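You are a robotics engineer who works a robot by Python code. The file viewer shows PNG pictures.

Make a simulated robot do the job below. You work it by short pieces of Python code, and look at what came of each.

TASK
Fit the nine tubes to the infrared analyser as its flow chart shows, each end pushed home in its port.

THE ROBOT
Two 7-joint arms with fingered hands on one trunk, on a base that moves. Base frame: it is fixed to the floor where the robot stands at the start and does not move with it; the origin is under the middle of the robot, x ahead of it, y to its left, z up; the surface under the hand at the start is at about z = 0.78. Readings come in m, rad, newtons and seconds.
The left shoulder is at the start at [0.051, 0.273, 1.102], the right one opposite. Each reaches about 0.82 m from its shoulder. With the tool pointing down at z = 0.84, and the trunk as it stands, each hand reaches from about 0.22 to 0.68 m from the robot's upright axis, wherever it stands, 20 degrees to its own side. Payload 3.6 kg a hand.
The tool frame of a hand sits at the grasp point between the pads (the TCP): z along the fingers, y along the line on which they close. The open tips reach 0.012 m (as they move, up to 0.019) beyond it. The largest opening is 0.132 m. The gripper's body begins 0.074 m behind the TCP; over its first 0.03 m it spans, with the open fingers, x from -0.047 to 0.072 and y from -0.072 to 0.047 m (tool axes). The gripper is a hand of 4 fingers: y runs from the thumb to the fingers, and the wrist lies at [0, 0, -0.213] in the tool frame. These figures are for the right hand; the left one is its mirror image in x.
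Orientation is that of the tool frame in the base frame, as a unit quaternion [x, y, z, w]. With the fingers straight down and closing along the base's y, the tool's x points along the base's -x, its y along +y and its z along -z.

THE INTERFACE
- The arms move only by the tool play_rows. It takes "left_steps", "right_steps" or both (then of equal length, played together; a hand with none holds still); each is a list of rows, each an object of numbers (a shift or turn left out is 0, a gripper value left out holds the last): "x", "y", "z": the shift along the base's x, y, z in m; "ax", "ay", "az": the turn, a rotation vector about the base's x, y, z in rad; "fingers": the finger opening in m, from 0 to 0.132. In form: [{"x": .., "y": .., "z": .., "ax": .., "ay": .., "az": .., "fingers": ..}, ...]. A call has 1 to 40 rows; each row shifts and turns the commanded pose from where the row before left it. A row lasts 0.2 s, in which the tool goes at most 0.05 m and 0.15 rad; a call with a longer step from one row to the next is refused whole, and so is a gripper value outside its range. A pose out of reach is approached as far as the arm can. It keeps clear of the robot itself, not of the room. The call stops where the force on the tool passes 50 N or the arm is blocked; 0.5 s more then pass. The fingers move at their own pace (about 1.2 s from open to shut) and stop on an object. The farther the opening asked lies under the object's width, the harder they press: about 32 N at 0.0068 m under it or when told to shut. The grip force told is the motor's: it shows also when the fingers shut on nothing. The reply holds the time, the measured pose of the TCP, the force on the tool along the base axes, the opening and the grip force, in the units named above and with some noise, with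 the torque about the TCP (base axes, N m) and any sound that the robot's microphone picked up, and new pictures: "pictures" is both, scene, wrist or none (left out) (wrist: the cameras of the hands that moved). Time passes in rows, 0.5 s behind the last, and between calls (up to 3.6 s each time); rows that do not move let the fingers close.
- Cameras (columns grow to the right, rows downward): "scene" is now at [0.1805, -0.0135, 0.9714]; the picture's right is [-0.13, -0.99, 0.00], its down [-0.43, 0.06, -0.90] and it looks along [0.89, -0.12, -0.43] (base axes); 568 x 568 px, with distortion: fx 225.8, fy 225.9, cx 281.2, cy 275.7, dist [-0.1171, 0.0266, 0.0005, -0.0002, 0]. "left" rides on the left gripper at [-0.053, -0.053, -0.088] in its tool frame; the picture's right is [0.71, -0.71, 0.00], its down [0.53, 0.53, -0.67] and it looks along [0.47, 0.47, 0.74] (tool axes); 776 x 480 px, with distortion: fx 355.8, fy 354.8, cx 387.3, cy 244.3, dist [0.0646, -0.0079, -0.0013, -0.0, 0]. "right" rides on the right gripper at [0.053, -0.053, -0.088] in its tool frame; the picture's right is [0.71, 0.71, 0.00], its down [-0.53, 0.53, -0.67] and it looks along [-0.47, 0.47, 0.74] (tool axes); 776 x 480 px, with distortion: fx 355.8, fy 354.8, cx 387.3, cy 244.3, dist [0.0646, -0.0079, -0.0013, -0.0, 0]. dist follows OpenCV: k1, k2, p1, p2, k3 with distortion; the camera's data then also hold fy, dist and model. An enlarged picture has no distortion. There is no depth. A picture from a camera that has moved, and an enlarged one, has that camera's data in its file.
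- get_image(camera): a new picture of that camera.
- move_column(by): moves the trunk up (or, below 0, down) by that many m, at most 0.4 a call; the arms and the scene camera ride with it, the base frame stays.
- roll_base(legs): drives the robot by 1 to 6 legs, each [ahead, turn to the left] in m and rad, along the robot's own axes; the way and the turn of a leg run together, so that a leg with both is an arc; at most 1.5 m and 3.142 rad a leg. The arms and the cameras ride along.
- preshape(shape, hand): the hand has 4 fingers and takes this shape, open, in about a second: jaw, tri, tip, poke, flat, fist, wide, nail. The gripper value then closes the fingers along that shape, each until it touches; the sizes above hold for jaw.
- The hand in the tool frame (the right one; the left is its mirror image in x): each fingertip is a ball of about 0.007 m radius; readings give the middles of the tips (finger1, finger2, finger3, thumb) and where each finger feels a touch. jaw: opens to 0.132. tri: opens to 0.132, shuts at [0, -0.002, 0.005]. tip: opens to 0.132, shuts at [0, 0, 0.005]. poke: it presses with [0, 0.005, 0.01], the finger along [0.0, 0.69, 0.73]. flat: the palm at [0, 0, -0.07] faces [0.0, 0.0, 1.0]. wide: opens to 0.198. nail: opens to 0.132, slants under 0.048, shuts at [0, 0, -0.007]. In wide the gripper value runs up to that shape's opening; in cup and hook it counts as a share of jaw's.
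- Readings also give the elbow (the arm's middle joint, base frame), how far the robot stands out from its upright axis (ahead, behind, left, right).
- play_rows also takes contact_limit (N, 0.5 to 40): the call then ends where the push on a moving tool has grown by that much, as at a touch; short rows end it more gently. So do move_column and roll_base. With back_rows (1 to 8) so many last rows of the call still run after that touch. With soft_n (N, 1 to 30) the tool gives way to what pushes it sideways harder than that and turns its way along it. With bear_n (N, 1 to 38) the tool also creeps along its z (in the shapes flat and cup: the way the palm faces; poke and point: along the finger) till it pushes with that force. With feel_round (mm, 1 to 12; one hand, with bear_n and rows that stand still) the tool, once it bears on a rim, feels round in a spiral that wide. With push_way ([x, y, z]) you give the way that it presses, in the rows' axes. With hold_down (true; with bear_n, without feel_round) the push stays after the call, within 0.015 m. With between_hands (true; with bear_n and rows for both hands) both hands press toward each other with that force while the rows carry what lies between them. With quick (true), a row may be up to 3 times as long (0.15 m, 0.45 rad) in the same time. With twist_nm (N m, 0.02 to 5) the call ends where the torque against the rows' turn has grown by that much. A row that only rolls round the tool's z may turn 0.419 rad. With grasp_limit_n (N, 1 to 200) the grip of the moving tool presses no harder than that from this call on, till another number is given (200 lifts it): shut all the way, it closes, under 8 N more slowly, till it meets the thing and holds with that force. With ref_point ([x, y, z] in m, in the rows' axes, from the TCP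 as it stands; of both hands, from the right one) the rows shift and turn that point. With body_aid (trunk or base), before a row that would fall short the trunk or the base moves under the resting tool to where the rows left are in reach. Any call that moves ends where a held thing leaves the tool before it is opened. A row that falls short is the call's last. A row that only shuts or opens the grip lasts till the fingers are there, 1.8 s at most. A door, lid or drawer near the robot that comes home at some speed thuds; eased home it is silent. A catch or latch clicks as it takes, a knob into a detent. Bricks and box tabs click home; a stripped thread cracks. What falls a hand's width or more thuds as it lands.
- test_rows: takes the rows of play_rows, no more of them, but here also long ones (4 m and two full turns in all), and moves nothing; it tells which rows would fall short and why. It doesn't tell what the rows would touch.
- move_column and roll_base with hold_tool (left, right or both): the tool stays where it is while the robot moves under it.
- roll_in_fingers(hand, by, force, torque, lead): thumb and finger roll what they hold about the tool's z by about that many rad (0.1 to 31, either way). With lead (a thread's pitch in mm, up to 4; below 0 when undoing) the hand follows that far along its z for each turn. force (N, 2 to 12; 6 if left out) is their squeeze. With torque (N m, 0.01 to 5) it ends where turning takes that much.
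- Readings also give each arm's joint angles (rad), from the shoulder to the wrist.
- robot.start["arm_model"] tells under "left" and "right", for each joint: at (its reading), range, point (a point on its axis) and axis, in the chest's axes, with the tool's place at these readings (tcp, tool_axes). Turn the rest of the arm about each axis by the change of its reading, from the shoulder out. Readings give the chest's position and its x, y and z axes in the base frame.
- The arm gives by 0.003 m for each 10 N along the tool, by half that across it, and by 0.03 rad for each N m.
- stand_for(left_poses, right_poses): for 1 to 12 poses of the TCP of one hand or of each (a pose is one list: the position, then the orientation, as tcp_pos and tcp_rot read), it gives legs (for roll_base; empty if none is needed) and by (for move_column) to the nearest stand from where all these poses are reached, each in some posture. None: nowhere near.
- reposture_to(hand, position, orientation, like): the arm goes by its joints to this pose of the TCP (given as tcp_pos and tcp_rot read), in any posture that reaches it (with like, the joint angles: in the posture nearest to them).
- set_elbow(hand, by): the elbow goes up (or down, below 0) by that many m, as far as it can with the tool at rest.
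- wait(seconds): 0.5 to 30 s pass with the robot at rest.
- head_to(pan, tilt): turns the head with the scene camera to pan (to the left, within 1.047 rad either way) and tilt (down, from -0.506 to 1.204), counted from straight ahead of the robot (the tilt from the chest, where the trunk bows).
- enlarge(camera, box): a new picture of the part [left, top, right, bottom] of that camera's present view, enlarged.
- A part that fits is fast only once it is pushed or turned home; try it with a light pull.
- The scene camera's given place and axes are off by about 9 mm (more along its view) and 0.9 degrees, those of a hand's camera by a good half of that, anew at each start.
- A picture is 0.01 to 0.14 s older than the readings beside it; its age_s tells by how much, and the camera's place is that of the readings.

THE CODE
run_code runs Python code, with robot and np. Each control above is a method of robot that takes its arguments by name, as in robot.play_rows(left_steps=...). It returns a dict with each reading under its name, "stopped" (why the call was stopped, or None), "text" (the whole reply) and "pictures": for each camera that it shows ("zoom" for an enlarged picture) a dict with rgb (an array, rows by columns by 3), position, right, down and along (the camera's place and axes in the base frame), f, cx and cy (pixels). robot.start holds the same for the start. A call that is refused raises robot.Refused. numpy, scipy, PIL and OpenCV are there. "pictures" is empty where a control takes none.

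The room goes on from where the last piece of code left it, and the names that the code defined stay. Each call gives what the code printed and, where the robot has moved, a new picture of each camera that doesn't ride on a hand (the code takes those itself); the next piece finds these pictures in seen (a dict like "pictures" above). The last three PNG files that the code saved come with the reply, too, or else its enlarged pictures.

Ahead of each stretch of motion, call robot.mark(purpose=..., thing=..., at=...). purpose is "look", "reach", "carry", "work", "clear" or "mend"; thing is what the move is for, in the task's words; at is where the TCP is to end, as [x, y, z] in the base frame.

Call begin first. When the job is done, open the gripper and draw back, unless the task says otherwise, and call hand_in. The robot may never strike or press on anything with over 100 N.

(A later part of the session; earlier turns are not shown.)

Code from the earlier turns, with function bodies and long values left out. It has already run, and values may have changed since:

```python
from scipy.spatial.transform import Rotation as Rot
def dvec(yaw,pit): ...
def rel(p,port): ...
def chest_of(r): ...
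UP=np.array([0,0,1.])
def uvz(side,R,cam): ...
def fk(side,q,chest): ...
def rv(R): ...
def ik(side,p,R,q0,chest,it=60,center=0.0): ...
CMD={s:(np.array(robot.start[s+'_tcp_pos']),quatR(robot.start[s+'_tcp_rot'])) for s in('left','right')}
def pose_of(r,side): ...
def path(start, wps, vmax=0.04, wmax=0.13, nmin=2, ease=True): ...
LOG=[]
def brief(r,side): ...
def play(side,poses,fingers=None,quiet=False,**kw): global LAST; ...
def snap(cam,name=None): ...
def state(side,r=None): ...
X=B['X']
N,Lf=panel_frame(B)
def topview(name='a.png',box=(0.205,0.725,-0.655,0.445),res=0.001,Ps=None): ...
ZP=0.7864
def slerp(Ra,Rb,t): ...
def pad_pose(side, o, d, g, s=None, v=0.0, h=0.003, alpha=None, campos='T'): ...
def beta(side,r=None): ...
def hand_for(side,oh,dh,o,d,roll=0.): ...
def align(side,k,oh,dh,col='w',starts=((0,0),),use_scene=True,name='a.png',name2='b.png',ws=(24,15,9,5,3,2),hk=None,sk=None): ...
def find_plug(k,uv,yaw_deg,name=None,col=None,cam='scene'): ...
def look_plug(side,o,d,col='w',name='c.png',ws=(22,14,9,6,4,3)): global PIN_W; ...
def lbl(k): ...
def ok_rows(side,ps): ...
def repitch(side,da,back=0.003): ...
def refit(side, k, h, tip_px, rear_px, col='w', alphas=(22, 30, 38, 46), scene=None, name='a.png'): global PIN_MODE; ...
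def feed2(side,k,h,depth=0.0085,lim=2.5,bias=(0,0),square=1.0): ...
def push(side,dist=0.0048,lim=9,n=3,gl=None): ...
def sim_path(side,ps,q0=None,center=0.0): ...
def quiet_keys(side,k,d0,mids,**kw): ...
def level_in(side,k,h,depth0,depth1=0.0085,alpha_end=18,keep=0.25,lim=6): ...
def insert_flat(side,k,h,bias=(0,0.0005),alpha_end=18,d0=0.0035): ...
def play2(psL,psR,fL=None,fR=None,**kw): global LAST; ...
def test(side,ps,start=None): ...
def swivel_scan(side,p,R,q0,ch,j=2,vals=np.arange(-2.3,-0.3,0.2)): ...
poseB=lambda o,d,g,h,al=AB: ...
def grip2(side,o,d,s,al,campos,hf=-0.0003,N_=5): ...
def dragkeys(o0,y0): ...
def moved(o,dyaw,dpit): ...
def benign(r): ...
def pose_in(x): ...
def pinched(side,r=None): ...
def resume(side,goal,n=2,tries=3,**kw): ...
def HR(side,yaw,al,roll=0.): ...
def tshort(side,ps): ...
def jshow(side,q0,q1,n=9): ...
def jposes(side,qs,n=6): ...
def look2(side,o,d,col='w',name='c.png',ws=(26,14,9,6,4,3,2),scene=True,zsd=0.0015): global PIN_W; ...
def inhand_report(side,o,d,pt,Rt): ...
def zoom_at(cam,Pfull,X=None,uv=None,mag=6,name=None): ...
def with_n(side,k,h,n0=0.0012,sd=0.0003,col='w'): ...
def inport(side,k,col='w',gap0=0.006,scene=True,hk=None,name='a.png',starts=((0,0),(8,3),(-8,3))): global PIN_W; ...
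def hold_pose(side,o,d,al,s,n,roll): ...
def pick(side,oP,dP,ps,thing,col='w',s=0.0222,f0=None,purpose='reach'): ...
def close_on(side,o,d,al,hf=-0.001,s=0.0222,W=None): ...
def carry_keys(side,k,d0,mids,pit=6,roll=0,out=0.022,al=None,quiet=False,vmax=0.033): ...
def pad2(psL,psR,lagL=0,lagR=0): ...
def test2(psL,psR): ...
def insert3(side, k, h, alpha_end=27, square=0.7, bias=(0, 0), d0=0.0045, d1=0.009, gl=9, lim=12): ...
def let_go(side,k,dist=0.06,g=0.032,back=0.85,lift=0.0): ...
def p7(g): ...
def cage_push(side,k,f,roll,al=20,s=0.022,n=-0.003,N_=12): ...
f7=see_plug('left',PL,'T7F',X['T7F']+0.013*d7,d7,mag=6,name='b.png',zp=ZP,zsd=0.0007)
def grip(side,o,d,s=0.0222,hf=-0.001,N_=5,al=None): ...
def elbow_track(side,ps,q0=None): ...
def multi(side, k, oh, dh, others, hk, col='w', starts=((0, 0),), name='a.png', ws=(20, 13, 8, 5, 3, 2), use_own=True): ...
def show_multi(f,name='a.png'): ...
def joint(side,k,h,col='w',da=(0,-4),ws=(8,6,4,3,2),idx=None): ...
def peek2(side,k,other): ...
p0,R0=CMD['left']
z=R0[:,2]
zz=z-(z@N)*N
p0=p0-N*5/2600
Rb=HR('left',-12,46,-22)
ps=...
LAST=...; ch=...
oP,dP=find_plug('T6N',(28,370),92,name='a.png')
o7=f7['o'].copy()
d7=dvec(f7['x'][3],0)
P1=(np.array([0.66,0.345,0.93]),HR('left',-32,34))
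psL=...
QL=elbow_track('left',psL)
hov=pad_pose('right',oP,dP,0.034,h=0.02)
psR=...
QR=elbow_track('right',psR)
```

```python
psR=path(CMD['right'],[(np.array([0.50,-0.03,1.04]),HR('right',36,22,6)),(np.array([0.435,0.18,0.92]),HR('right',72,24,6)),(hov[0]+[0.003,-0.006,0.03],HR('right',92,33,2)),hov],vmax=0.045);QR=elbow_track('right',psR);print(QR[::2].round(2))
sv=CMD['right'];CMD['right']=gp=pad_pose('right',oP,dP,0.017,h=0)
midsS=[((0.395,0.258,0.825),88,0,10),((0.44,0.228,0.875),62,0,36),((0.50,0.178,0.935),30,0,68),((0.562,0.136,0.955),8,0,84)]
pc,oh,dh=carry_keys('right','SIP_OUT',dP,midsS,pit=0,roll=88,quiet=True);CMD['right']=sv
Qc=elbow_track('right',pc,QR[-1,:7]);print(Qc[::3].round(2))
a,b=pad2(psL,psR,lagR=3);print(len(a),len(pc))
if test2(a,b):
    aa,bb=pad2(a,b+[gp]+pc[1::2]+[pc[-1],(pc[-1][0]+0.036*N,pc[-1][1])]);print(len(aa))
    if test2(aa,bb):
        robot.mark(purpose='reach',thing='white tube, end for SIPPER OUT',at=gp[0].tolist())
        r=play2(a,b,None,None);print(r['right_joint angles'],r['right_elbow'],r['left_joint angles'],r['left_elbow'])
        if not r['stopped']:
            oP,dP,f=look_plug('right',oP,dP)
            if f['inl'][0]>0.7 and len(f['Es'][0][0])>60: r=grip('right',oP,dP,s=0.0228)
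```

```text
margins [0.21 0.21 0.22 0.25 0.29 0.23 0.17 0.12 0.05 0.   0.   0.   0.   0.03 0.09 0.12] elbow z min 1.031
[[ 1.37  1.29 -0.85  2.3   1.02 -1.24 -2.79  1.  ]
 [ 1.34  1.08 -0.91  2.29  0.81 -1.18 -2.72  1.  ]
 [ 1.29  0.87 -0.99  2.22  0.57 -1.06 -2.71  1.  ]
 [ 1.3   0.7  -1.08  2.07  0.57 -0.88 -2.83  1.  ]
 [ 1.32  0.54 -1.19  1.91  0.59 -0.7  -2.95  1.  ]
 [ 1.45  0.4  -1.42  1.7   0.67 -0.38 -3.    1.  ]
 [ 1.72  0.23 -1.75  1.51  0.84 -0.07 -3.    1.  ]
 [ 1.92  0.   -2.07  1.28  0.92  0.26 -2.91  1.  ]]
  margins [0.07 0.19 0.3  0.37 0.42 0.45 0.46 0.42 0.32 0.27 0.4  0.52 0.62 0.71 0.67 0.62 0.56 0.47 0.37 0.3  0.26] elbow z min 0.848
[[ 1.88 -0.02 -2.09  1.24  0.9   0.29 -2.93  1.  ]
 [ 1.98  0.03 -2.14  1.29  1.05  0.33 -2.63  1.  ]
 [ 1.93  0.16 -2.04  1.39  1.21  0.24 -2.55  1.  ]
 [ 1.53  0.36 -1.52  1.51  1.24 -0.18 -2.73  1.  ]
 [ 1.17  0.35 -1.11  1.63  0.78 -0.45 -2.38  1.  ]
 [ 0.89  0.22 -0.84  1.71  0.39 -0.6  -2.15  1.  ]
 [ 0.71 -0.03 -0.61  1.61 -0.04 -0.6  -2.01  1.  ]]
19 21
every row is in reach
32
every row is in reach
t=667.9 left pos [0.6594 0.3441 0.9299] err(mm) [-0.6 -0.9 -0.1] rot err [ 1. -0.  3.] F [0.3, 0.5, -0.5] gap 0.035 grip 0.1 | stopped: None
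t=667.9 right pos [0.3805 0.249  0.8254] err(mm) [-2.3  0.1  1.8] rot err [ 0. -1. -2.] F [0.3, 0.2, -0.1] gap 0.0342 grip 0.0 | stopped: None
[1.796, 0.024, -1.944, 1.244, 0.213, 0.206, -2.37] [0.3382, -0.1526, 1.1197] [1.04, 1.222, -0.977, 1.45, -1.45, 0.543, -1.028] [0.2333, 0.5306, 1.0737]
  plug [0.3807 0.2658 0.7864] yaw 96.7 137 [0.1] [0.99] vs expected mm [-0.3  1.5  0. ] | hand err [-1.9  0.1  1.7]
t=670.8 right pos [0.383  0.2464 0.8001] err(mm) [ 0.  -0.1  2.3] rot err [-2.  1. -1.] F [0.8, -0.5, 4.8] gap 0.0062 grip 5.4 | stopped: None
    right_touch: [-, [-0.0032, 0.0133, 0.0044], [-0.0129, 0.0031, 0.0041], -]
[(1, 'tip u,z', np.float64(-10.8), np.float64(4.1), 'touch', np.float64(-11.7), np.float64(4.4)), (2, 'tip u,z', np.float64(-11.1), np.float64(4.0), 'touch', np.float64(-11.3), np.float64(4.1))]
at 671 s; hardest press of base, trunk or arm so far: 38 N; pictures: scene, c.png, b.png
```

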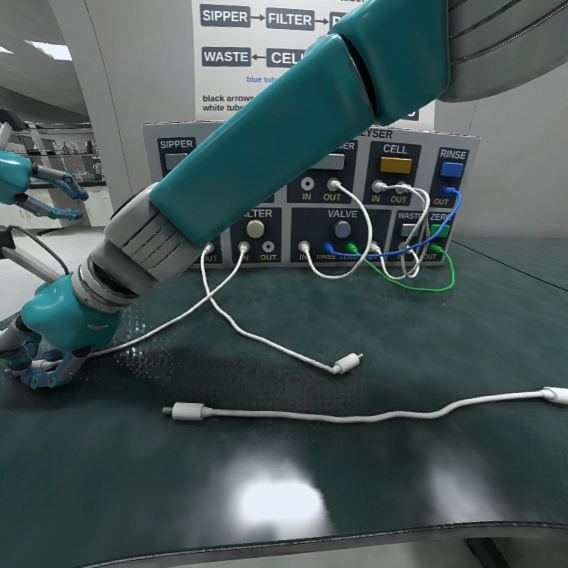

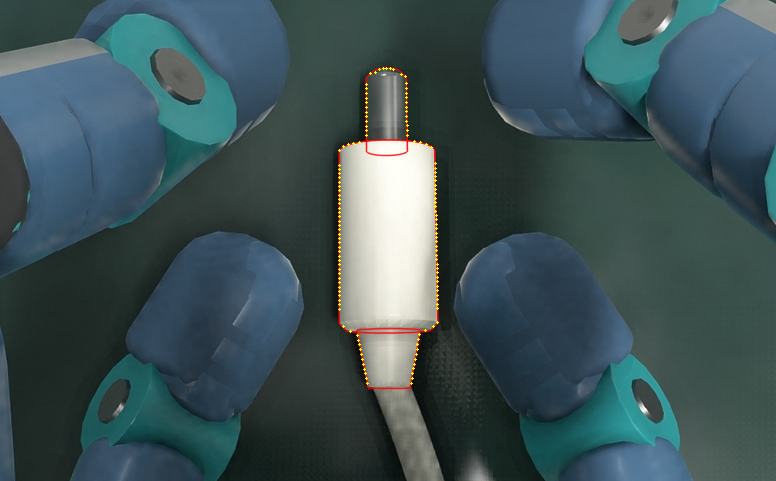

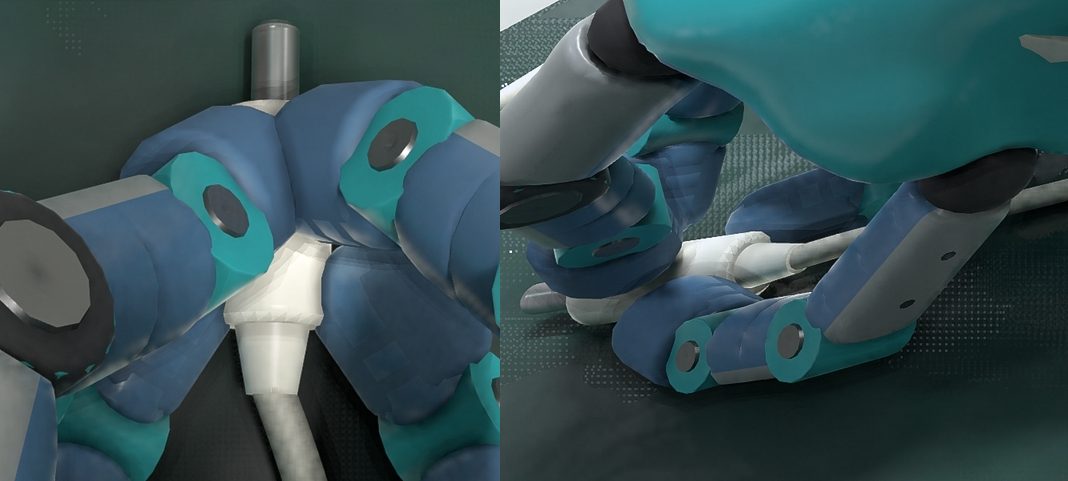

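```python
ch=chest_of(LAST);ps,oh,dh=carry_keys('right','SIP_OUT',dP,midsS,pit=0,roll=88);print(LAST['right_joint angles'],len(ps))
Q=sim_path('right',ps);print(np.c_[Q,[fk('right',q[:7],ch)[2][3][2] for q in Q]][::2].round(2))
Q=sim_path('right',ps,center=0.05);print(np.c_[Q,[fk('right',q[:7],ch)[2][3][2] for q in Q]][::2].round(2))
swivel_scan('right',*ps[-1],[1.4,0.3,-1.4,1.6,-0.5,-0.6,-1.0],ch,vals=np.arange(-2.2,-0.4,0.3));
print([(l['time'],l['right_joint angles'],l['right_elbow']) for l in LOG if 186<l['time']<198 or 214<l['time']<232 ][:6])
```

```text
n 21 wrist min z 0.938, min to panel 0.218 | palm min z 0.860 | cam min z 0.939, to panel 0.080
every row is in reach
[1.744, 0.014, -1.936, 1.213, 0.117, 0.204, -2.325] 21
[[ 1.75  0.04 -1.91  1.25  0.12  0.2  -2.33  1.    1.1 ]
 [ 1.83  0.08 -1.94  1.28  0.25  0.22 -2.15  1.    1.12]
 [ 1.85  0.14 -1.92  1.33  0.35  0.19 -2.03  1.    1.13]
 [ 1.81  0.22 -1.87  1.4   0.45  0.12 -1.94  1.    1.13]
 [ 1.73  0.31 -1.77  1.48  0.51  0.01 -1.89  1.    1.12]
 [ 1.59  0.4  -1.59  1.56  0.53 -0.13 -1.86  1.    1.09]
 [ 1.38  0.43 -1.36  1.64  0.46 -0.3  -1.82  1.    1.03]
 [ 1.17  0.39 -1.15  1.7   0.3  -0.47 -1.74  1.    0.97]
 [ 0.98  0.31 -0.97  1.72  0.09 -0.58 -1.66  1.    0.92]
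 [ 0.87  0.15 -0.81  1.62 -0.17 -0.64 -1.58  1.    0.88]
 [ 0.85  0.05 -0.74  1.5  -0.31 -0.63 -1.53  1.    0.87]]
[[ 1.65  0.07 -1.78  1.25 -0.55  0.22 -1.8   1.    1.07]
 [ 1.59  0.13 -1.61  1.28 -1.05  0.34 -1.17  1.    1.06]
 [ 1.53  0.19 -1.51  1.33 -1.26  0.38 -0.8   1.    1.05]
 [ 1.51  0.26 -1.48  1.4  -1.4   0.34 -0.44  1.    1.05]
 [ 1.47  0.32 -1.43  1.48 -1.68  0.3   0.    1.    1.05]
 [ 1.28  0.34 -1.2   1.56 -2.03  0.42  0.36  1.    0.99]
 [ 1.07  0.29 -0.98  1.64 -2.3   0.55  0.56  1.    0.94]
 [ 0.84  0.14 -0.74  1.69 -2.54  0.68  0.62  1.    0.87]
 [ 0.61 -0.15 -0.46  1.7  -2.73  0.76  0.45  1.    0.83]
 [ 0.53 -0.4  -0.23  1.59 -2.86  0.64  0.28  0.    0.84]
 [ 0.6  -0.4  -0.16  1.46 -2.86  0.5   0.29  0.    0.84]]
-2.2 [ 1.97  0.19 -2.2   1.51 -0.14 -1.06  0.26] cost 1.9e-15 margin 0.37 elbow [ 0.346 -0.188  1.173]
-1.9 [ 1.75  0.32 -1.9   1.52 -0.25 -1.01 -0.08] cost 3.2e-15 margin 0.67 elbow [ 0.364 -0.24   1.121]
-1.6 [ 1.51  0.36 -1.6   1.52 -0.33 -0.93 -0.4 ] cost 5.2e-17 margin 0.76 elbow [ 0.364 -0.273  1.058]
-1.3 [ 1.27  0.33 -1.3   1.52 -0.37 -0.83 -0.73] cost 1.0e-20 margin 0.73 elbow [ 0.347 -0.285  0.989]
-1.0 [ 1.04  0.22 -1.    1.51 -0.37 -0.73 -1.12] cost 3.9e-17 margin 0.62 elbow [ 0.315 -0.274  0.923]
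-0.7 [ 0.83  0.03 -0.7   1.5  -0.3  -0.62 -1.6 ] cost 2.9e-15 margin 0.43 elbow [ 0.268 -0.236  0.869]
-0.4 [ 0.66 -0.24 -0.4   1.49 -0.13 -0.54 -2.2 ] cost 1.1e-20 margin 0.16 elbow [ 0.213 -0.174  0.843]
[(190.4, [1.714, 1.194, -2.201, 2.047, 0.08, -0.937, -1.717], [0.2737, -0.4903, 1.1597]), (192.4, [1.707, 1.157, -2.187, 1.967, 0.101, -0.89, -1.721], [0.2796, -0.4806, 1.1563]), (193.5, [1.714, 1.152, -2.185, 1.955, 0.113, -0.878, -1.73], [0.2822, -0.4817, 1.1588]), (194.7, [1.66, 1.155, -2.159, 1.96, -0.01, -0.953, -1.674], [0.2838, -0.4852, 1.1455]), (195.7, [1.662, 1.15, -2.155, 1.943, -0.005, -0.935, -1.676], [0.2813, -0.4817, 1.1437]), (196.5, [1.665, 1.148, -2.155, 1.936, 0.002, -0.93, -1.679], [0.2824, -0.483, 1.1447])]
at 671 s; hardest press of base, trunk or arm so far: 38 N; pictures: scene
```

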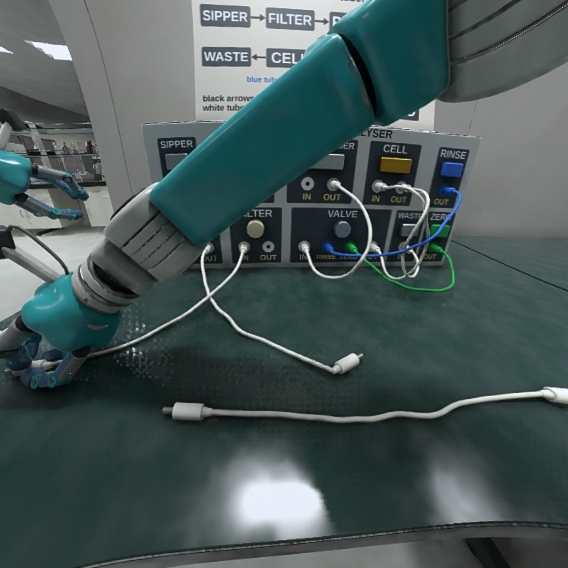

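```python
robot.mark(purpose='carry',thing='white tube to SIPPER OUT',at=ps[-1][0].tolist())
r=play('right',ps[:13],grasp_limit_n=8);beta('right');print(r['right_joint angles'],r['right_elbow']);ch=chest_of(r)
Q=sim_path('right',ps[13:]);print(np.c_[Q,[fk('right',q[:7],ch)[2][3][2] for q in Q]].round(2));snap('right','c.png');
```

```text
t=672.5 right pos [0.4154 0.2302 0.8611] err(mm) [-61.6  60.  -69.5] rot err [-390. -610.  669.] F [0.3, -0.4, -0.3] gap 0.0063 grip 5.6 | stopped: stopped in row 7 (right hand): the held thing left the tool; the commanded pose is now the measured one
    right_touch: [-, [-0.0037, 0.0128, 0.0041], [-0.0124, 0.0028, 0.0039], -]
    stopped in row 7 (right hand): the held thing left the tool; the commanded pose is now the measured one
[(1, 'tip u,z', np.float64(-10.8), np.float64(4.1), 'touch', np.float64(-11.7), np.float64(4.1)), (2, 'tip u,z', np.float64(-11.1), np.float64(4.0), 'touch', np.float64(-10.7), np.float64(3.9))]
[1.852, 0.141, -1.92, 1.325, 0.318, 0.188, -1.983] [0.35, -0.1794, 1.138]
[[ 1.24  0.41 -1.22  1.68  0.43 -0.4  -1.86  1.    0.99]
 [ 1.14  0.38 -1.11  1.7   0.34 -0.48 -1.81  1.    0.96]
 [ 1.04  0.34 -1.02  1.72  0.23 -0.54 -1.77  1.    0.93]
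 [ 0.96  0.29 -0.93  1.72  0.12 -0.59 -1.72  1.    0.91]
 [ 0.89  0.22 -0.86  1.7  -0.01 -0.62 -1.69  1.    0.89]
 [ 0.84  0.13 -0.78  1.62 -0.15 -0.63 -1.65  1.    0.87]
 [ 0.83  0.06 -0.72  1.54 -0.25 -0.63 -1.62  1.    0.87]
 [ 0.83  0.03 -0.7   1.5  -0.3  -0.62 -1.6   1.    0.87]]
at 673 s; hardest press of base, trunk or arm so far: 38 N; pictures: scene, c.png
```

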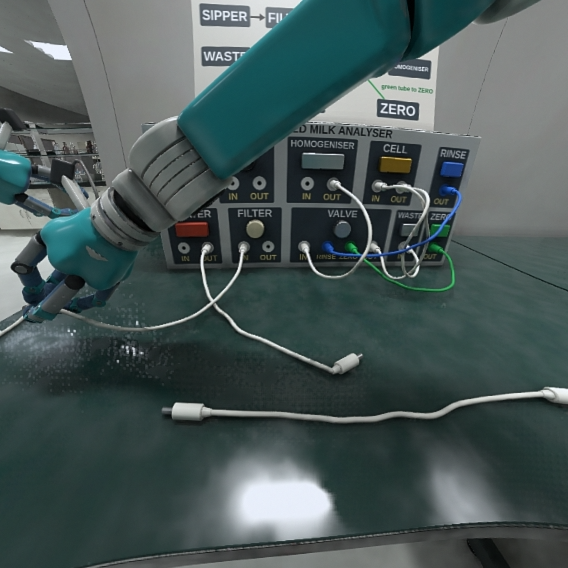

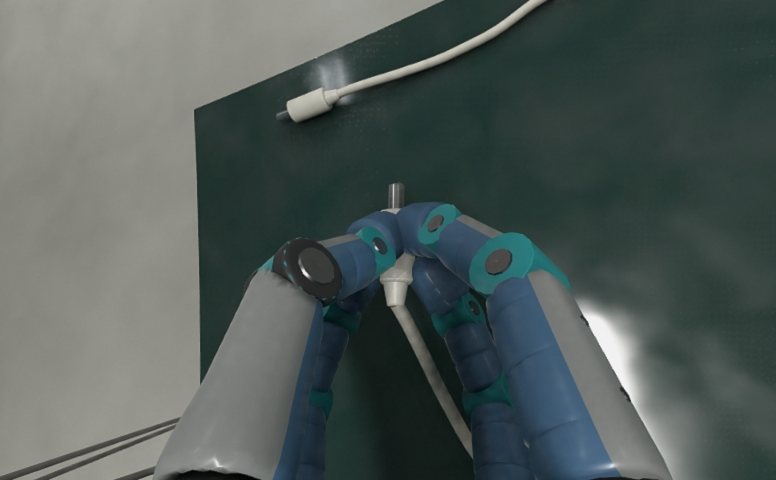

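```python
r=robot.set_elbow(hand='right',by=0.07);LAST=r;print(r['stopped'],r['right_elbow'],r['right_joint angles'],r.get('right_touch'));ch=chest_of(r)
def rest_of(side,ps):
    p0,R0=CMD[side];dist=[np.linalg.norm(p-p0)/0.033+np.linalg.norm(rv(R@R0.T))/0.13 for p,R in ps];i=int(np.argmin(dist));return ps[i+1:] if i<len(ps)-1 else [ps[-1]]
rest=path(CMD['right'],rest_of('right',ps),vmax=0.033,wmax=0.13)
Q=sim_path('right',rest);E=np.array([fk('right',q[:7],ch)[2][3][2] for q in Q]);print(np.c_[Q,E][::2].round(2))
if E.min()>0.94 and test('right',rest+[(rest[-1][0]+0.036*N,rest[-1][1])]):
    r=play('right',rest,grasp_limit_n=10);beta('right');print(r['right_joint angles'],r['right_elbow']);ch=chest_of(r);snap('right','c.png')
    if not r['stopped']:
        h=align('right','SIP_OUT',oh,dh,starts=((0,0),(6,0),(-6,0)),hk=['SIP_OUT'],sk=['HOM_IN'],use_scene=False,name2='b.png')
```

```text
None [0.3432, -0.1666, 1.1506] [1.901, 0.108, -2.014, 1.318, 0.764, 0.229, -2.353] [None, [-0.0038, 0.0136, 0.0042], [-0.0135, 0.0027, 0.0038], None]
[[ 1.89  0.12 -2.01  1.32  0.79  0.22 -2.33  1.    1.15]
 [ 1.82  0.22 -1.9   1.4   0.88  0.13 -2.29  1.    1.14]
 [ 1.66  0.33 -1.7   1.49  0.92 -0.03 -2.3   1.    1.11]
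 [ 1.4   0.39 -1.39  1.58  0.82 -0.26 -2.27  1.    1.04]
 [ 1.15  0.36 -1.12  1.65  0.6  -0.43 -2.15  1.    0.97]
 [ 0.95  0.27 -0.92  1.7   0.35 -0.55 -2.03  1.    0.91]
 [ 0.79  0.13 -0.75  1.68  0.08 -0.61 -1.93  1.    0.87]
 [ 0.74 -0.06 -0.6   1.52 -0.19 -0.57 -1.86  1.    0.86]]
at 674 s; hardest press of base, trunk or arm so far: 38 N; pictures: scene
```

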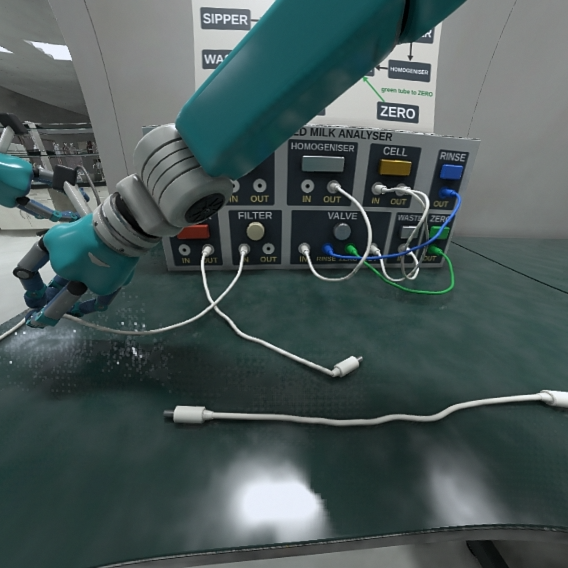

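```python
qR=np.array(LAST['right_joint angles'])
def plug_of(side,p,R,oh,dh):
    o=p+R@oh;d=R@dh;u,v,z=uvz(side,R,'T');w=np.cross(UP,d);w/=np.linalg.norm(w);n=np.cross(d,w)
    return o,np.degrees(np.arctan2(d[1],d[0])),np.degrees(np.arcsin(d[2])),np.degrees(np.arctan2(v@n,v@w))
gmid=hand_for('right',oh,dh,X['SIP_OUT']-0.06*N,N,np.radians(88))
for seed in ([1.6,.35,-1.7,1.52,-0.3,-0.95,-0.3],[1.35,.35,-1.4,1.52,-0.3,-0.85,-0.6]):
    q1,ok=ik('right',*gmid,seed,ch);print(q1.round(2))
    for t in np.linspace(0,1,8):
        p,R,pts,ax=fk('right',qR+(q1-qR)*t,ch);o,y_,p_,r_=plug_of('right',p,R,oh,dh);print('  ',o.round(3),'yaw %.0f pitch %.0f roll %.0f'%(y_,p_,r_),'elbow',pts[3].round(2),'chord %.3f'%np.linalg.norm(o-0.034*(R@dh)-(X['FIL_IN']-0.034*N)))
```

```text
[ 1.58  0.35 -1.71  1.6  -0.3  -1.04 -0.31]
   [0.411 0.247 0.848] yaw 78 pitch -0 roll 21 elbow [ 0.34 -0.17  1.15] chord 0.287
   [0.437 0.232 0.833] yaw 65 pitch -4 roll 25 elbow [ 0.35 -0.18  1.14] chord 0.264
   [0.466 0.217 0.829] yaw 52 pitch -6 roll 29 elbow [ 0.35 -0.19  1.13] chord 0.241
   [0.496 0.204 0.835] yaw 39 pitch -5 roll 35 elbow [ 0.36 -0.21  1.12] chord 0.219
   [0.525 0.189 0.851] yaw 26 pitch -3 roll 43 elbow [ 0.36 -0.22  1.11] chord 0.198
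   [0.552 0.172 0.878] yaw 14 pitch -1 roll 55 elbow [ 0.36 -0.24  1.1 ] chord 0.182
   [0.574 0.151 0.913] yaw 4 pitch 0 roll 70 elbow [ 0.36 -0.25  1.09] chord 0.173
   [0.59  0.125 0.954] yaw -4 pitch -0 roll 88 elbow [ 0.36 -0.27  1.08] chord 0.177
[ 1.33  0.35 -1.42  1.6  -0.37 -0.95 -0.63]
   [0.411 0.247 0.848] yaw 78 pitch -0 roll 21 elbow [ 0.34 -0.17  1.15] chord 0.287
   [0.425 0.241 0.837] yaw 67 pitch -2 roll 26 elbow [ 0.35 -0.18  1.13] chord 0.278
   [0.444 0.236 0.835] yaw 56 pitch -3 roll 32 elbow [ 0.36 -0.2   1.11] chord 0.268
   [0.469 0.229 0.843] yaw 44 pitch -2 roll 38 elbow [ 0.36 -0.22  1.09] chord 0.253
   [0.498 0.218 0.861] yaw 32 pitch -0 roll 47 elbow [ 0.36 -0.23  1.07] chord 0.235
   [0.53  0.198 0.887] yaw 20 pitch 1 roll 59 elbow [ 0.36 -0.25  1.05] chord 0.213
   [0.561 0.168 0.918] yaw 8 pitch 1 roll 72 elbow [ 0.36 -0.27  1.03] chord 0.192
   [0.59  0.125 0.954] yaw -4 pitch 0 roll 88 elbow [ 0.35 -0.29  1.01] chord 0.177
at 674 s; hardest press of base, trunk or arm so far: 38 N; pictures: none, as the robot has not moved
```

```python
r=play('right',rest[:7],grasp_limit_n=10);beta('right');print(r['right_joint angles'],r['right_elbow']);ch=chest_of(r)
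gpre=hand_for('right',oh,dh,X['SIP_OUT']-0.038*N,N,np.radians(88));qR=np.array(r['right_joint angles']);q1,ok=ik('right',*gpre,[1.5,.35,-1.6,1.55,-0.33,-0.95,-0.4],ch)
dmin=9
for t in np.linspace(0,1,8):
    p,R,pts,ax=fk('right',qR+(q1-qR)*t,ch);o,y_,p_,r_=plug_of('right',p,R,oh,dh);dmin=min(dmin,rel(o,'SIP_OUT')[0]);print('  ',o.round(3),'yaw %.0f pitch %.0f roll %.0f'%(y_,p_,r_),'elbow',pts[3].round(2))
def repost(side,g,like):
    global LAST,ch
    r=robot.reposture_to(hand=side,position=[float(v) for v in g[0]],orientation=[float(v) for v in Rot.from_matrix(g[1]).as_quat()],like=[float(v) for v in like]);LAST=r;LOG.append({k:v for k,v in r.items() if k!='pictures'});ch=chest_of(r)
    CMD[side]=g;brief(r,side);print(r[side+'_joint angles'],r[side+'_elbow'])
    if r['stopped']: CMD[side]=pose_of(r,side)
    return r
if not r['stopped'] and dmin>0.033:
    r=repost('right',gpre,q1);beta('right');snap('right','c.png')
    if not r['stopped']:
        h=align('right','SIP_OUT',oh,dh,starts=((0,0),(6,0),(-6,0)),hk=['SIP_OUT'],sk=['HOM_IN'],use_scene=False,name2='b.png')
```

```text
t=676.3 right pos [0.4653 0.1782 0.9186] err(mm) [-1.2 -2.6 -1.4] rot err [ 6.  1. -2.] F [0.1, 0.5, 0.0] gap 0.0065 grip 3.9 | stopped: None
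    right_touch: [-, [-0.0043, 0.014, 0.0047], [-0.0133, 0.0031, 0.0034], -]
[(1, 'tip u,z', np.float64(-10.8), np.float64(4.1), 'touch', np.float64(-12.9), np.float64(4.7)), (2, 'tip u,z', np.float64(-11.7), np.float64(4.8), 'touch', np.float64(-11.6), np.float64(3.4))]
[1.401, 0.403, -1.395, 1.599, 0.756, -0.257, -2.208] [0.3587, -0.2968, 1.0398]
   [0.468 0.199 0.913] yaw 44 pitch 0 roll 55 elbow [ 0.36 -0.3   1.04]
   [0.49  0.189 0.894] yaw 36 pitch -4 roll 55 elbow [ 0.36 -0.29  1.04]
   [0.514 0.176 0.883] yaw 28 pitch -7 roll 56 elbow [ 0.36 -0.29  1.05]
   [0.539 0.164 0.881] yaw 20 pitch -7 roll 58 elbow [ 0.36 -0.29  1.05]
   [0.564 0.151 0.888] yaw 12 pitch -6 roll 63 elbow [ 0.36 -0.28  1.05]
   [0.585 0.14  0.903] yaw 5 pitch -4 roll 69 elbow [ 0.36 -0.28  1.05]
   [0.602 0.131 0.926] yaw -0 pitch -2 roll 78 elbow [ 0.36 -0.28  1.06]
   [0.612 0.124 0.954] yaw -4 pitch -0 roll 88 elbow [ 0.36 -0.27  1.06]
t=678.9 right pos [0.5793 0.1216 0.9223] err(mm) [-13.4  10.7 -32.3] rot err [-107.   -2.   91.] F [-0.3, -0.7, 0.3] gap 0.0066 grip 6.7 | stopped: stopped (right hand): the held thing left the tool; the commanded pose is now the measured one
    right_touch: [-, [-0.0036, 0.0138, 0.0045], [-0.0118, 0.0037, 0.0038], -]
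    stopped (right hand): the held thing left the tool; the commanded pose is now the measured one
[1.36, 0.353, -1.485, 1.525, -0.358, -0.801, -0.648] [0.3554, -0.2838, 1.0193]
[(1, 'tip u,z', np.float64(-10.8), np.float64(4.1), 'touch', np.float64(-12.3), np.float64(4.5)), (2, 'tip u,z', np.float64(-11.3), np.float64(4.4), 'touch', np.float64(-11.0), np.float64(3.8))]
at 679 s; hardest press of base, trunk or arm so far: 38 N; pictures: scene, c.png
```

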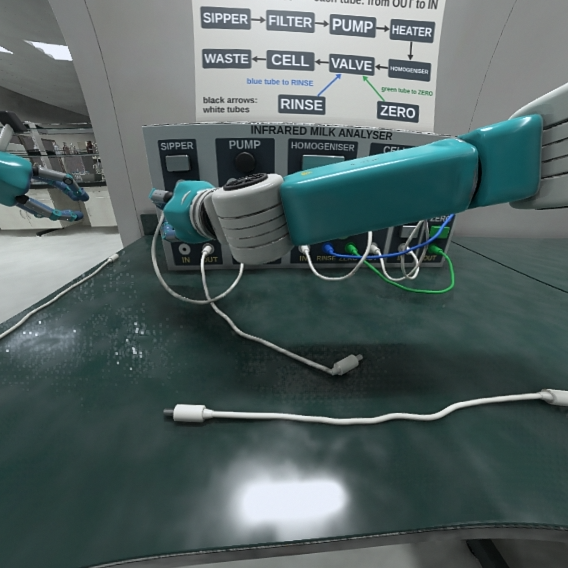

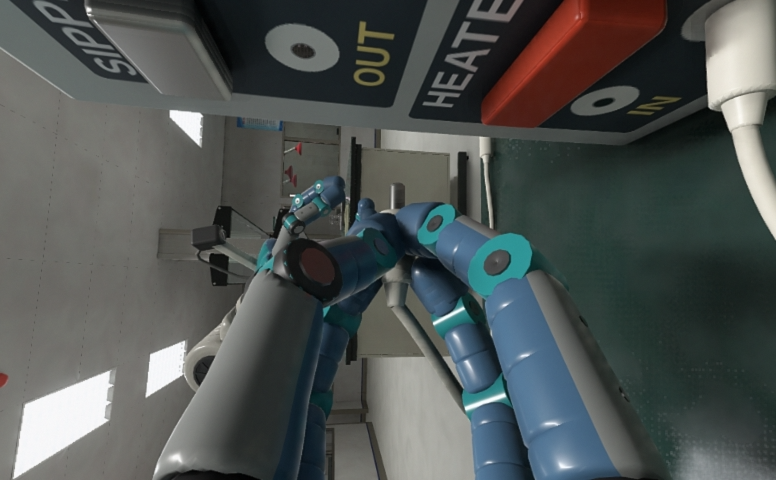

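```python
import inspect
print(state('right') if 'state' in globals() else None)
print(pinched('right'))
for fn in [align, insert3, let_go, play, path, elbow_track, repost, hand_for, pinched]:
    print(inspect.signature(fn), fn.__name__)
print(gpre, oh, dh)
print(CMD['right'])
```

```text
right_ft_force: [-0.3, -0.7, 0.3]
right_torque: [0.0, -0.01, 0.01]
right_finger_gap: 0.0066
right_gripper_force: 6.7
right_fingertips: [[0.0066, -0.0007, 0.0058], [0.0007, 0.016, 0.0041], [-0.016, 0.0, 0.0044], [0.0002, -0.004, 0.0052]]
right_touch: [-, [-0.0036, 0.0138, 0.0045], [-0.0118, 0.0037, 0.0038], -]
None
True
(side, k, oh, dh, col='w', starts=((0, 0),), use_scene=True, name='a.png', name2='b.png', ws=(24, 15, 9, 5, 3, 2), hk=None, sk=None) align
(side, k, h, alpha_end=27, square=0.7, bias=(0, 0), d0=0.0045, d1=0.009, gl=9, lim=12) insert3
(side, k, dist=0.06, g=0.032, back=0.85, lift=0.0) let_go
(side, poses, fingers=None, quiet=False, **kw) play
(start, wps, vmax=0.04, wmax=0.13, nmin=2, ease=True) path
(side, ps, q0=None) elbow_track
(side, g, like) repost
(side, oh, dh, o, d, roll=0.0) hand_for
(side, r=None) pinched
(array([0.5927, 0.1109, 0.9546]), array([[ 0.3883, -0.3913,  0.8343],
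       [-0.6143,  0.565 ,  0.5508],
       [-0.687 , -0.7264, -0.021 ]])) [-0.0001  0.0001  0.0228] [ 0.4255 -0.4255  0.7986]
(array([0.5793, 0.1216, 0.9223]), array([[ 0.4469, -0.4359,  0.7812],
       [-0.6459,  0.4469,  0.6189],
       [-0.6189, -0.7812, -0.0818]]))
at 679 s; hardest press of base, trunk or arm so far: 38 N; pictures: none, as the robot has not moved
```

```python
ps=path(CMD['right'],[gpre])
print(len(ps))
print(elbow_track('right',ps))
```

```text
3
  margins [0.75 0.75 0.75] elbow z min 1.015
[[ 1.3524  0.3481 -1.4579  1.5215 -0.3657 -0.8297 -0.6277  1.    ]
 [ 1.3508  0.348  -1.4319  1.526  -0.3657 -0.8623 -0.6134  1.    ]
 [ 1.3502  0.3475 -1.4163  1.528  -0.3656 -0.8818 -0.6049  1.    ]]
at 679 s; hardest press of base, trunk or arm so far: 38 N; pictures: none, as the robot has not moved
```

```python
robot.mark(purpose='carry',thing='white tube end to '+lbl('SIP_OUT'),at=gpre[0].tolist())
r=play('right',ps,grasp_limit_n=8)
if r['stopped'] and pinched('right'):
    ps2=path(CMD['right'],[gpre]); r=play('right',ps2,grasp_limit_n=8)
print(pinched('right'))
h=align('right','SIP_OUT',oh,dh,starts=((0,0),(6,0),(-6,0),(0,8),(0,-8)),hk=['SIP_OUT'],sk=['HOM_IN'],use_scene=False)
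```

```text
t=679.9 right pos [0.5876 0.1143 0.9404] err(mm) [ -5.1   3.4 -14.2] rot err [-57.   1.  39.] F [-0.9, 0.3, -0.1] gap 0.0057 grip 5.4 | stopped: stopped in row 3 (right hand): the held thing left the tool; the commanded pose is now the measured one
    right_touch: [-, [-0.004, 0.0143, 0.0043], [-0.0117, 0.0044, 0.0037], -]
    stopped in row 3 (right hand): the held thing left the tool; the commanded pose is now the measured one
t=680.9 right pos [0.5869 0.1139 0.942 ] err(mm) [ -5.8   3.  -12.6] rot err [-53.   3.  38.] F [0.8, -0.2, 0.4] gap 0.0063 grip 5.0 | stopped: stopped in row 2 (right hand): the held thing left the tool; the commanded pose is now the measured one
    right_touch: [-, [-0.0042, 0.0137, 0.005], [-0.0121, 0.0037, 0.0047], -]
    stopped in row 2 (right hand): the held thing left the tool; the commanded pose is now the measured one
True
  right panel seen off (out,left,up) [-0.35  1.63  0.9 ] inliers {'SIP_OUT': 118}
  scene panel seen off (out,left,up) [0. 0. 0.] inliers {'HOM_IN': 0}
  starts [(85, [-0.5, -1.1]), (85, [-0.5, -1.1]), (85, [-0.5, -1.1]), (58, [-0.4, -2.2]), (24, [-12.3, 8.0])]
  plug yaw,pitch to port [ 3.1 -1.1] n [82, 32] [0.37, 0.23] [0.99, 0.91] | in hand [-0.8 -0.9 23.8] alpha 35.8 yaw -1.0 s 22.5 n 2.6
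  TIP (out,left,up) mm [ 31.99   4.33 -15.82]
at 681 s; hardest press of base, trunk or arm so far: 38 N; pictures: scene, a.png, b.png
```

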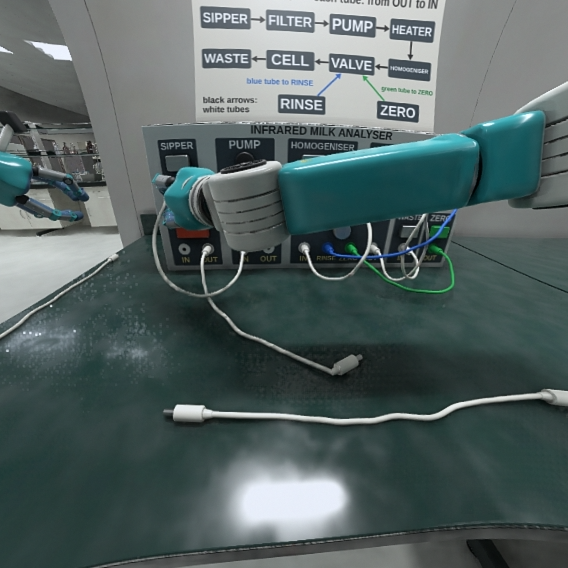

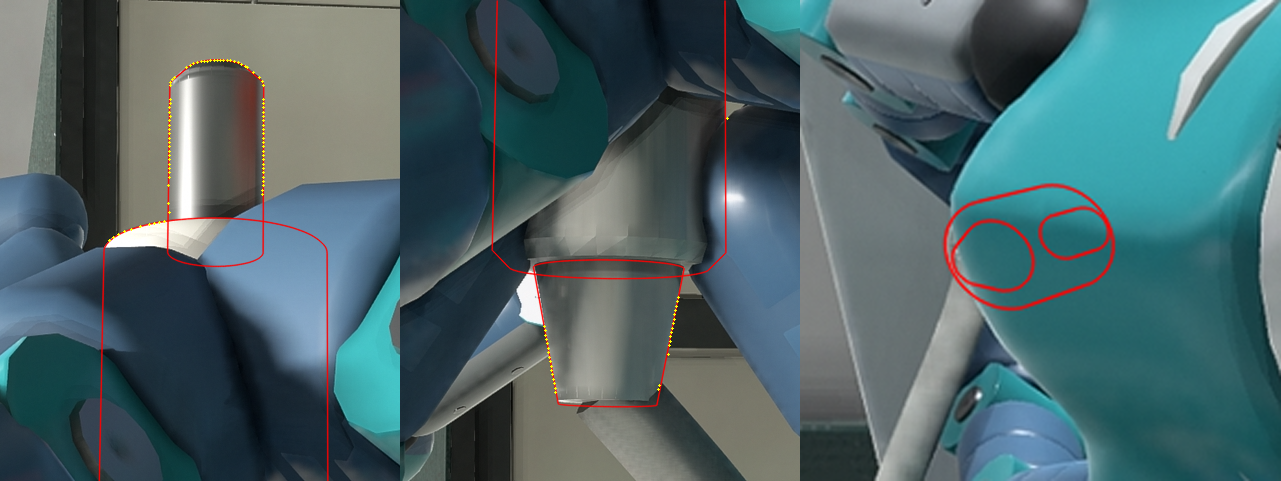

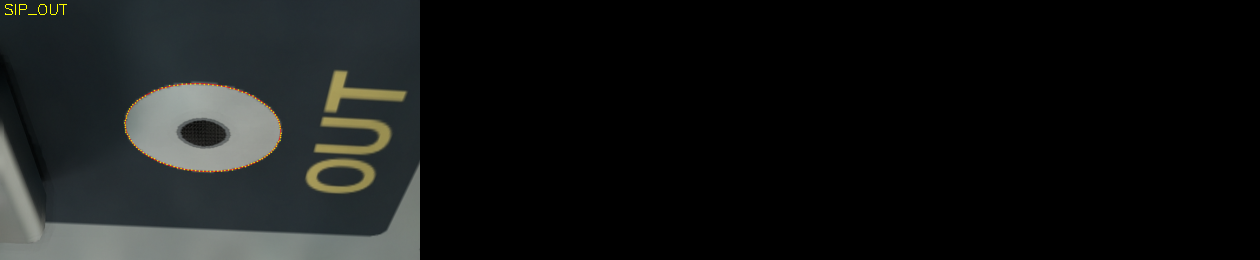

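```python
for i,r_ in list(enumerate(LOG))[-60:]:
    for sd in ('left','right'):
        if r_.get(sd+'_gripper_force',0)>2:
            T=r_.get(sd+'_touch'); 
            print(i,round(r_.get('time',0),1),sd,r_[sd+'_finger_gap'],r_[sd+'_gripper_force'],[int(isinstance(c,(list,tuple,np.ndarray)) and len(c)==3) for c in T] if T is not None else None,np.round(np.array(r_[sd+'_fingertips'])*1000,1).tolist(),(r_['stopped'] or '')[:60])
```

```text
73 357.3 right 0.0065 5.2 [0, 1, 1, 0] [[7.0, 0.3, 5.3], [-0.1, 15.9, 4.2], [-15.7, 0.1, 3.6], [0.3, -4.1, 5.3]] 
74 361.7 right 0.0059 3.8 [0, 1, 1, 0] [[7.0, 0.3, 5.3], [0.8, 17.0, 4.6], [-15.5, 0.7, 4.8], [0.3, -4.1, 5.3]] 
75 363.8 right 0.0059 5.3 [0, 1, 1, 0] [[7.0, 0.3, 5.3], [0.8, 17.0, 4.6], [-13.3, 0.1, 4.2], [0.0, -3.3, 5.3]] stopped in row 6 (right hand): the held thing left the tool;
76 364.9 right 0.0064 4.5 [0, 1, 1, 0] [[7.0, 0.3, 5.3], [0.8, 17.0, 4.6], [-13.3, 0.1, 4.2], [-0.1, -3.8, 5.3]] stopped in row 3 (right hand): the held thing left the tool;
77 366.3 right 0.0068 5.0 [0, 1, 1, 0] [[7.0, 0.3, 5.3], [0.8, 17.0, 4.6], [-13.3, 0.1, 4.2], [0.3, -2.6, 4.3]] stopped in row 2 (right hand): the held thing left the tool;
78 372.4 right 0.0054 10.0 [0, 1, 1, 0] [[7.9, 0.2, 5.9], [0.8, 17.0, 4.6], [-13.3, 0.1, 4.2], [0.1, -0.9, 3.0]] 
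79 373.5 right 0.0061 10.0 [0, 1, 1, 0] [[7.9, 0.2, 5.9], [0.8, 17.0, 4.6], [-13.6, -0.5, 3.1], [0.1, -0.9, 3.0]] 
80 374.6 right 0.0062 12.4 [0, 1, 1, 0] [[7.4, 0.3, 5.4], [0.8, 17.0, 4.6], [-13.6, -0.5, 3.1], [0.1, 0.1, 3.3]] 
84 384.3 right 0.0237 5.0 [0, 1, 1, 0] [[11.2, -0.5, 1.9], [-0.2, 15.7, 3.5], [-15.8, 0.1, 4.0], [0.4, -13.7, 3.6]] 
85 394.2 right 0.0228 8.8 [0, 1, 1, 0] [[5.9, -0.3, -0.7], [-0.1, 15.2, 3.0], [-14.5, 0.6, 3.2], [-0.4, -10.1, 0.8]] 
86 405.1 right 0.0228 9.2 [0, 1, 1, 0] [[5.9, -0.3, -0.7], [-0.1, 15.2, 3.0], [-14.5, 0.6, 3.2], [-0.4, -10.1, 0.8]] 
88 408.6 right 0.0 10.0 None [[6.0, 0.2, 5.7], [-0.2, 6.2, 6.1], [-6.1, 0.2, 5.6], [0.1, -5.9, 6.0]] 
90 419.6 right 0.0258 5.3 [0, 1, 1, 0] [[13.0, 0.0, 2.1], [0.4, 16.3, 4.0], [-15.9, 1.3, 3.8], [-0.8, -15.0, 3.9]] 
91 433.0 right 0.0241 7.2 [0, 1, 1, 0] [[8.9, 0.1, 1.0], [0.2, 15.1, 4.6], [-15.1, 0.4, 3.3], [0.1, -11.3, 1.4]] 
92 459.8 right 0.021 6.7 [0, 1, 1, 0] [[8.2, 0.1, 1.0], [0.0, 13.8, 3.5], [-15.2, 0.0, 4.3], [0.5, -10.5, 2.3]] stopped in row 9 (right hand): the force on the tool changed
93 471.4 right 0.0148 6.7 [1, 1, 1, 0] [[8.8, 0.0, 2.5], [0.3, 15.6, 4.6], [-12.5, -0.5, 5.6], [0.0, -7.8, 2.0]] 
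94 472.7 right 0.0141 10.8 [1, 1, 1, 0] [[7.1, 0.2, 2.1], [0.3, 15.6, 4.6], [-12.5, -0.5, 5.6], [0.1, -7.3, 1.6]] 
97 480.6 right 0.0 4.8 [0, 1, 1, 0] [[6.3, 1.1, 10.4], [-0.6, 17.6, 4.4], [-14.1, -0.1, 4.1], [-0.7, -3.0, 6.8]] 
99 487.8 right 0.0162 4.9 [0, 1, 1, 0] [[6.0, -0.3, 2.0], [-0.2, 16.4, 5.4], [-13.9, -0.3, 4.2], [0.5, -10.0, 3.2]] 
100 496.0 right 0.0157 6.9 [0, 1, 1, 0] [[5.2, 0.0, 1.3], [-0.2, 16.4, 5.4], [-14.0, -0.2, 5.0], [0.0, -9.1, 1.2]] 
101 504.3 right 0.0157 7.1 [0, 1, 1, 0] [[5.2, 0.0, 1.3], [-0.2, 16.4, 5.4], [-14.0, -0.2, 5.0], [0.0, -9.1, 1.2]] 
102 505.9 right 0.0156 8.3 [0, 1, 1, 0] [[3.0, 0.6, 1.6], [0.0, 14.9, 5.9], [-13.7, 0.2, 3.8], [0.0, -9.1, 1.2]] 
105 520.2 right 0.0221 5.0 [0, 1, 1, 0] [[11.6, -0.5, 1.6], [0.1, 15.4, 4.3], [-15.9, -0.1, 3.9], [-0.6, -12.9, 2.5]] 
106 530.1 right 0.022 7.1 [0, 1, 1, 0] [[8.7, 0.1, -0.1], [-0.1, 15.3, 3.9], [-15.9, -0.1, 3.9], [-0.9, -11.0, 2.1]] 
107 540.5 right 0.022 7.0 [0, 1, 1, 0] [[8.7, 0.1, -0.1], [-0.1, 15.5, 4.6], [-15.9, -0.1, 3.9], [-0.9, -11.0, 2.1]] 
108 542.3 right 0.0212 9.2 [0, 1, 1, 0] [[6.6, 0.2, -0.3], [0.0, 15.4, 3.8], [-15.9, -0.1, 3.9], [0.1, -8.7, 1.6]] 
111 560.1 right 0.0262 5.2 [0, 1, 1, 0] [[12.0, 0.4, 2.3], [0.0, 16.2, 3.4], [-15.7, 0.1, 3.3], [1.0, -16.1, 2.6]] 
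112 568.2 right 0.0254 7.2 [0, 1, 1, 0] [[8.7, 0.5, 0.7], [0.0, 16.2, 3.4], [-15.1, -0.2, 2.7], [0.7, -12.6, 2.5]] 
113 578.6 right 0.0257 6.8 [0, 1, 1, 0] [[8.7, 0.5, 0.7], [0.0, 16.2, 3.4], [-15.1, -0.2, 2.7], [0.7, -12.6, 2.5]] 
114 580.3 right 0.0251 8.9 [0, 1, 1, 0] [[6.5, -0.7, -1.5], [0.0, 16.2, 3.4], [-15.1, -0.2, 2.7], [-0.1, -11.1, 0.7]] 
115 595.8 right 0.0202 7.9 [1, 1, 1, 0] [[7.3, -0.1, 0.5], [0.1, 15.3, 3.4], [-14.8, 0.3, 3.8], [0.3, -9.3, 1.9]] 
116 597.0 right 0.0203 11.8 [1, 1, 1, 0] [[6.4, 0.0, -0.2], [-0.4, 14.4, 4.4], [-14.4, -0.2, 4.2], [-0.1, -7.7, 1.7]] 
119 610.3 left 0.0252 5.2 [0, 1, 1, 0] [[-11.9, -0.2, 1.8], [-0.3, 15.6, 3.8], [15.7, 0.1, 3.5], [0.0, -14.5, 3.6]] 
120 623.0 left 0.0237 7.1 [0, 1, 1, 0] [[-8.9, -0.1, -0.3], [1.1, 15.4, 3.1], [14.7, 0.3, 2.7], [0.1, -12.0, 1.7]] stopped in row 33 (left hand): the arm was blocked (forearm 
121 627.8 left 0.0235 7.0 [0, 1, 1, 0] [[-8.9, -0.1, -0.3], [1.1, 15.4, 3.1], [14.7, 0.3, 2.7], [0.1, -12.0, 1.7]] 
122 635.7 left 0.0235 6.6 [0, 1, 1, 0] [[-8.9, -0.1, -0.3], [0.3, 13.7, 2.7], [14.7, 0.3, 2.7], [0.1, -12.0, 1.7]] 
123 650.4 left 0.0233 6.8 [0, 1, 1, 0] [[-8.9, -0.1, -0.3], [-0.2, 15.2, 3.7], [15.7, 0.1, 4.3], [0.1, -12.0, 1.7]] 
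124 652.1 left 0.0232 11.4 [0, 1, 1, 0] [[-3.8, -0.1, -1.8], [-0.3, 13.3, 3.2], [15.7, 0.1, 4.3], [-0.8, -9.1, 0.0]] 
127 670.8 right 0.0062 5.4 [0, 1, 1, 0] [[8.0, 0.0, 5.8], [0.7, 16.0, 4.1], [-16.1, -0.4, 4.0], [-0.1, -3.8, 4.8]] 
128 672.5 right 0.0063 5.6 [0, 1, 1, 0] [[7.7, -0.4, 4.4], [0.7, 16.0, 4.1], [-16.1, -0.4, 4.0], [-0.1, -3.8, 4.8]] stopped in row 7 (right hand): the held thing left the tool;
129 676.3 right 0.0065 3.9 [0, 1, 1, 0] [[8.3, -0.2, 6.2], [0.7, 16.0, 4.1], [-15.9, 0.6, 4.8], [0.2, -4.0, 5.2]] 
130 678.9 right 0.0066 6.7 [0, 1, 1, 0] [[6.6, -0.7, 5.8], [0.7, 16.0, 4.1], [-16.0, 0.0, 4.4], [0.2, -4.0, 5.2]] stopped (right hand): the held thing left the tool; the comm
131 679.9 right 0.0057 5.4 [0, 1, 1, 0] [[8.2, 0.1, 5.9], [0.0, 16.7, 3.6], [-16.0, 0.0, 4.4], [0.2, -4.0, 5.2]] stopped in row 3 (right hand): the held thing left the tool;
132 680.9 right 0.0063 5.0 [0, 1, 1, 0] [[8.2, 0.1, 5.9], [0.0, 16.7, 3.6], [-16.0, 0.0, 4.4], [0.2, -4.0, 5.2]] stopped in row 2 (right hand): the held thing left the tool;
at 681 s; hardest press of base, trunk or arm so far: 38 N; pictures: none, as the robot has not moved
```

```python
oh,dh=h['oh'],h['dh']
g=hand_for('right',oh,dh,X['SIP_OUT']-0.031*N,N,np.radians(88))
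ps=path(CMD['right'],[g],vmax=0.012,wmax=0.05)
print(len(ps),ok_rows('right',ps))
robot.mark(purpose='carry',thing='white tube end to '+lbl('SIP_OUT'),at=g[0].tolist())
r=play('right',ps,grasp_limit_n=10)
print(pinched('right'),r['right_fingertips'])
h=align('right','SIP_OUT',oh,dh,starts=((0,0),(6,0),(-6,0),(0,8),(0,-8)),hk=['SIP_OUT'],sk=['HOM_IN'],use_scene=False)
```

```text
4 True
t=682.2 right pos [0.5893 0.1141 0.9444] err(mm) [ -9.6   4.3 -10.9] rot err [-44.   9.  48.] F [-1.0, -0.3, -0.2] gap 0.0057 grip 7.0 | stopped: stopped in row 3 (right hand): the held thing left the tool; the commanded pose is now the measured one
    right_touch: [-, [-0.0026, 0.014, 0.0053], [-0.0114, 0.0046, 0.0039], -]
    stopped in row 3 (right hand): the held thing left the tool; the commanded pose is now the measured one
True [[0.0082, 0.0001, 0.0059], [0.0007, 0.0165, 0.0041], [-0.016, 0.0, 0.0044], [-0.0011, -0.003, 0.0045]]
  right panel seen off (out,left,up) [-0.59  1.67  0.97] inliers {'SIP_OUT': 120}
  scene panel seen off (out,left,up) [0. 0. 0.] inliers {'HOM_IN': 0}
  starts [(77, [-0.4, 0.1]), (77, [-0.4, 0.1]), (77, [-0.4, 0.1]), (27, [-15.6, -4.6]), (13, [-0.4, 6.9])]
  plug yaw,pitch to port [3.1 0.1] n [79, 25] [0.41, 0.22] [1.0, 0.88] | in hand [-0.9 -0.6 23.8] alpha 35.4 yaw -0.3 s 22.5 n 2.6
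  TIP (out,left,up) mm [ 28.98   2.86 -11.86]
at 682 s; hardest press of base, trunk or arm so far: 38 N; pictures: scene, a.png, b.png
```

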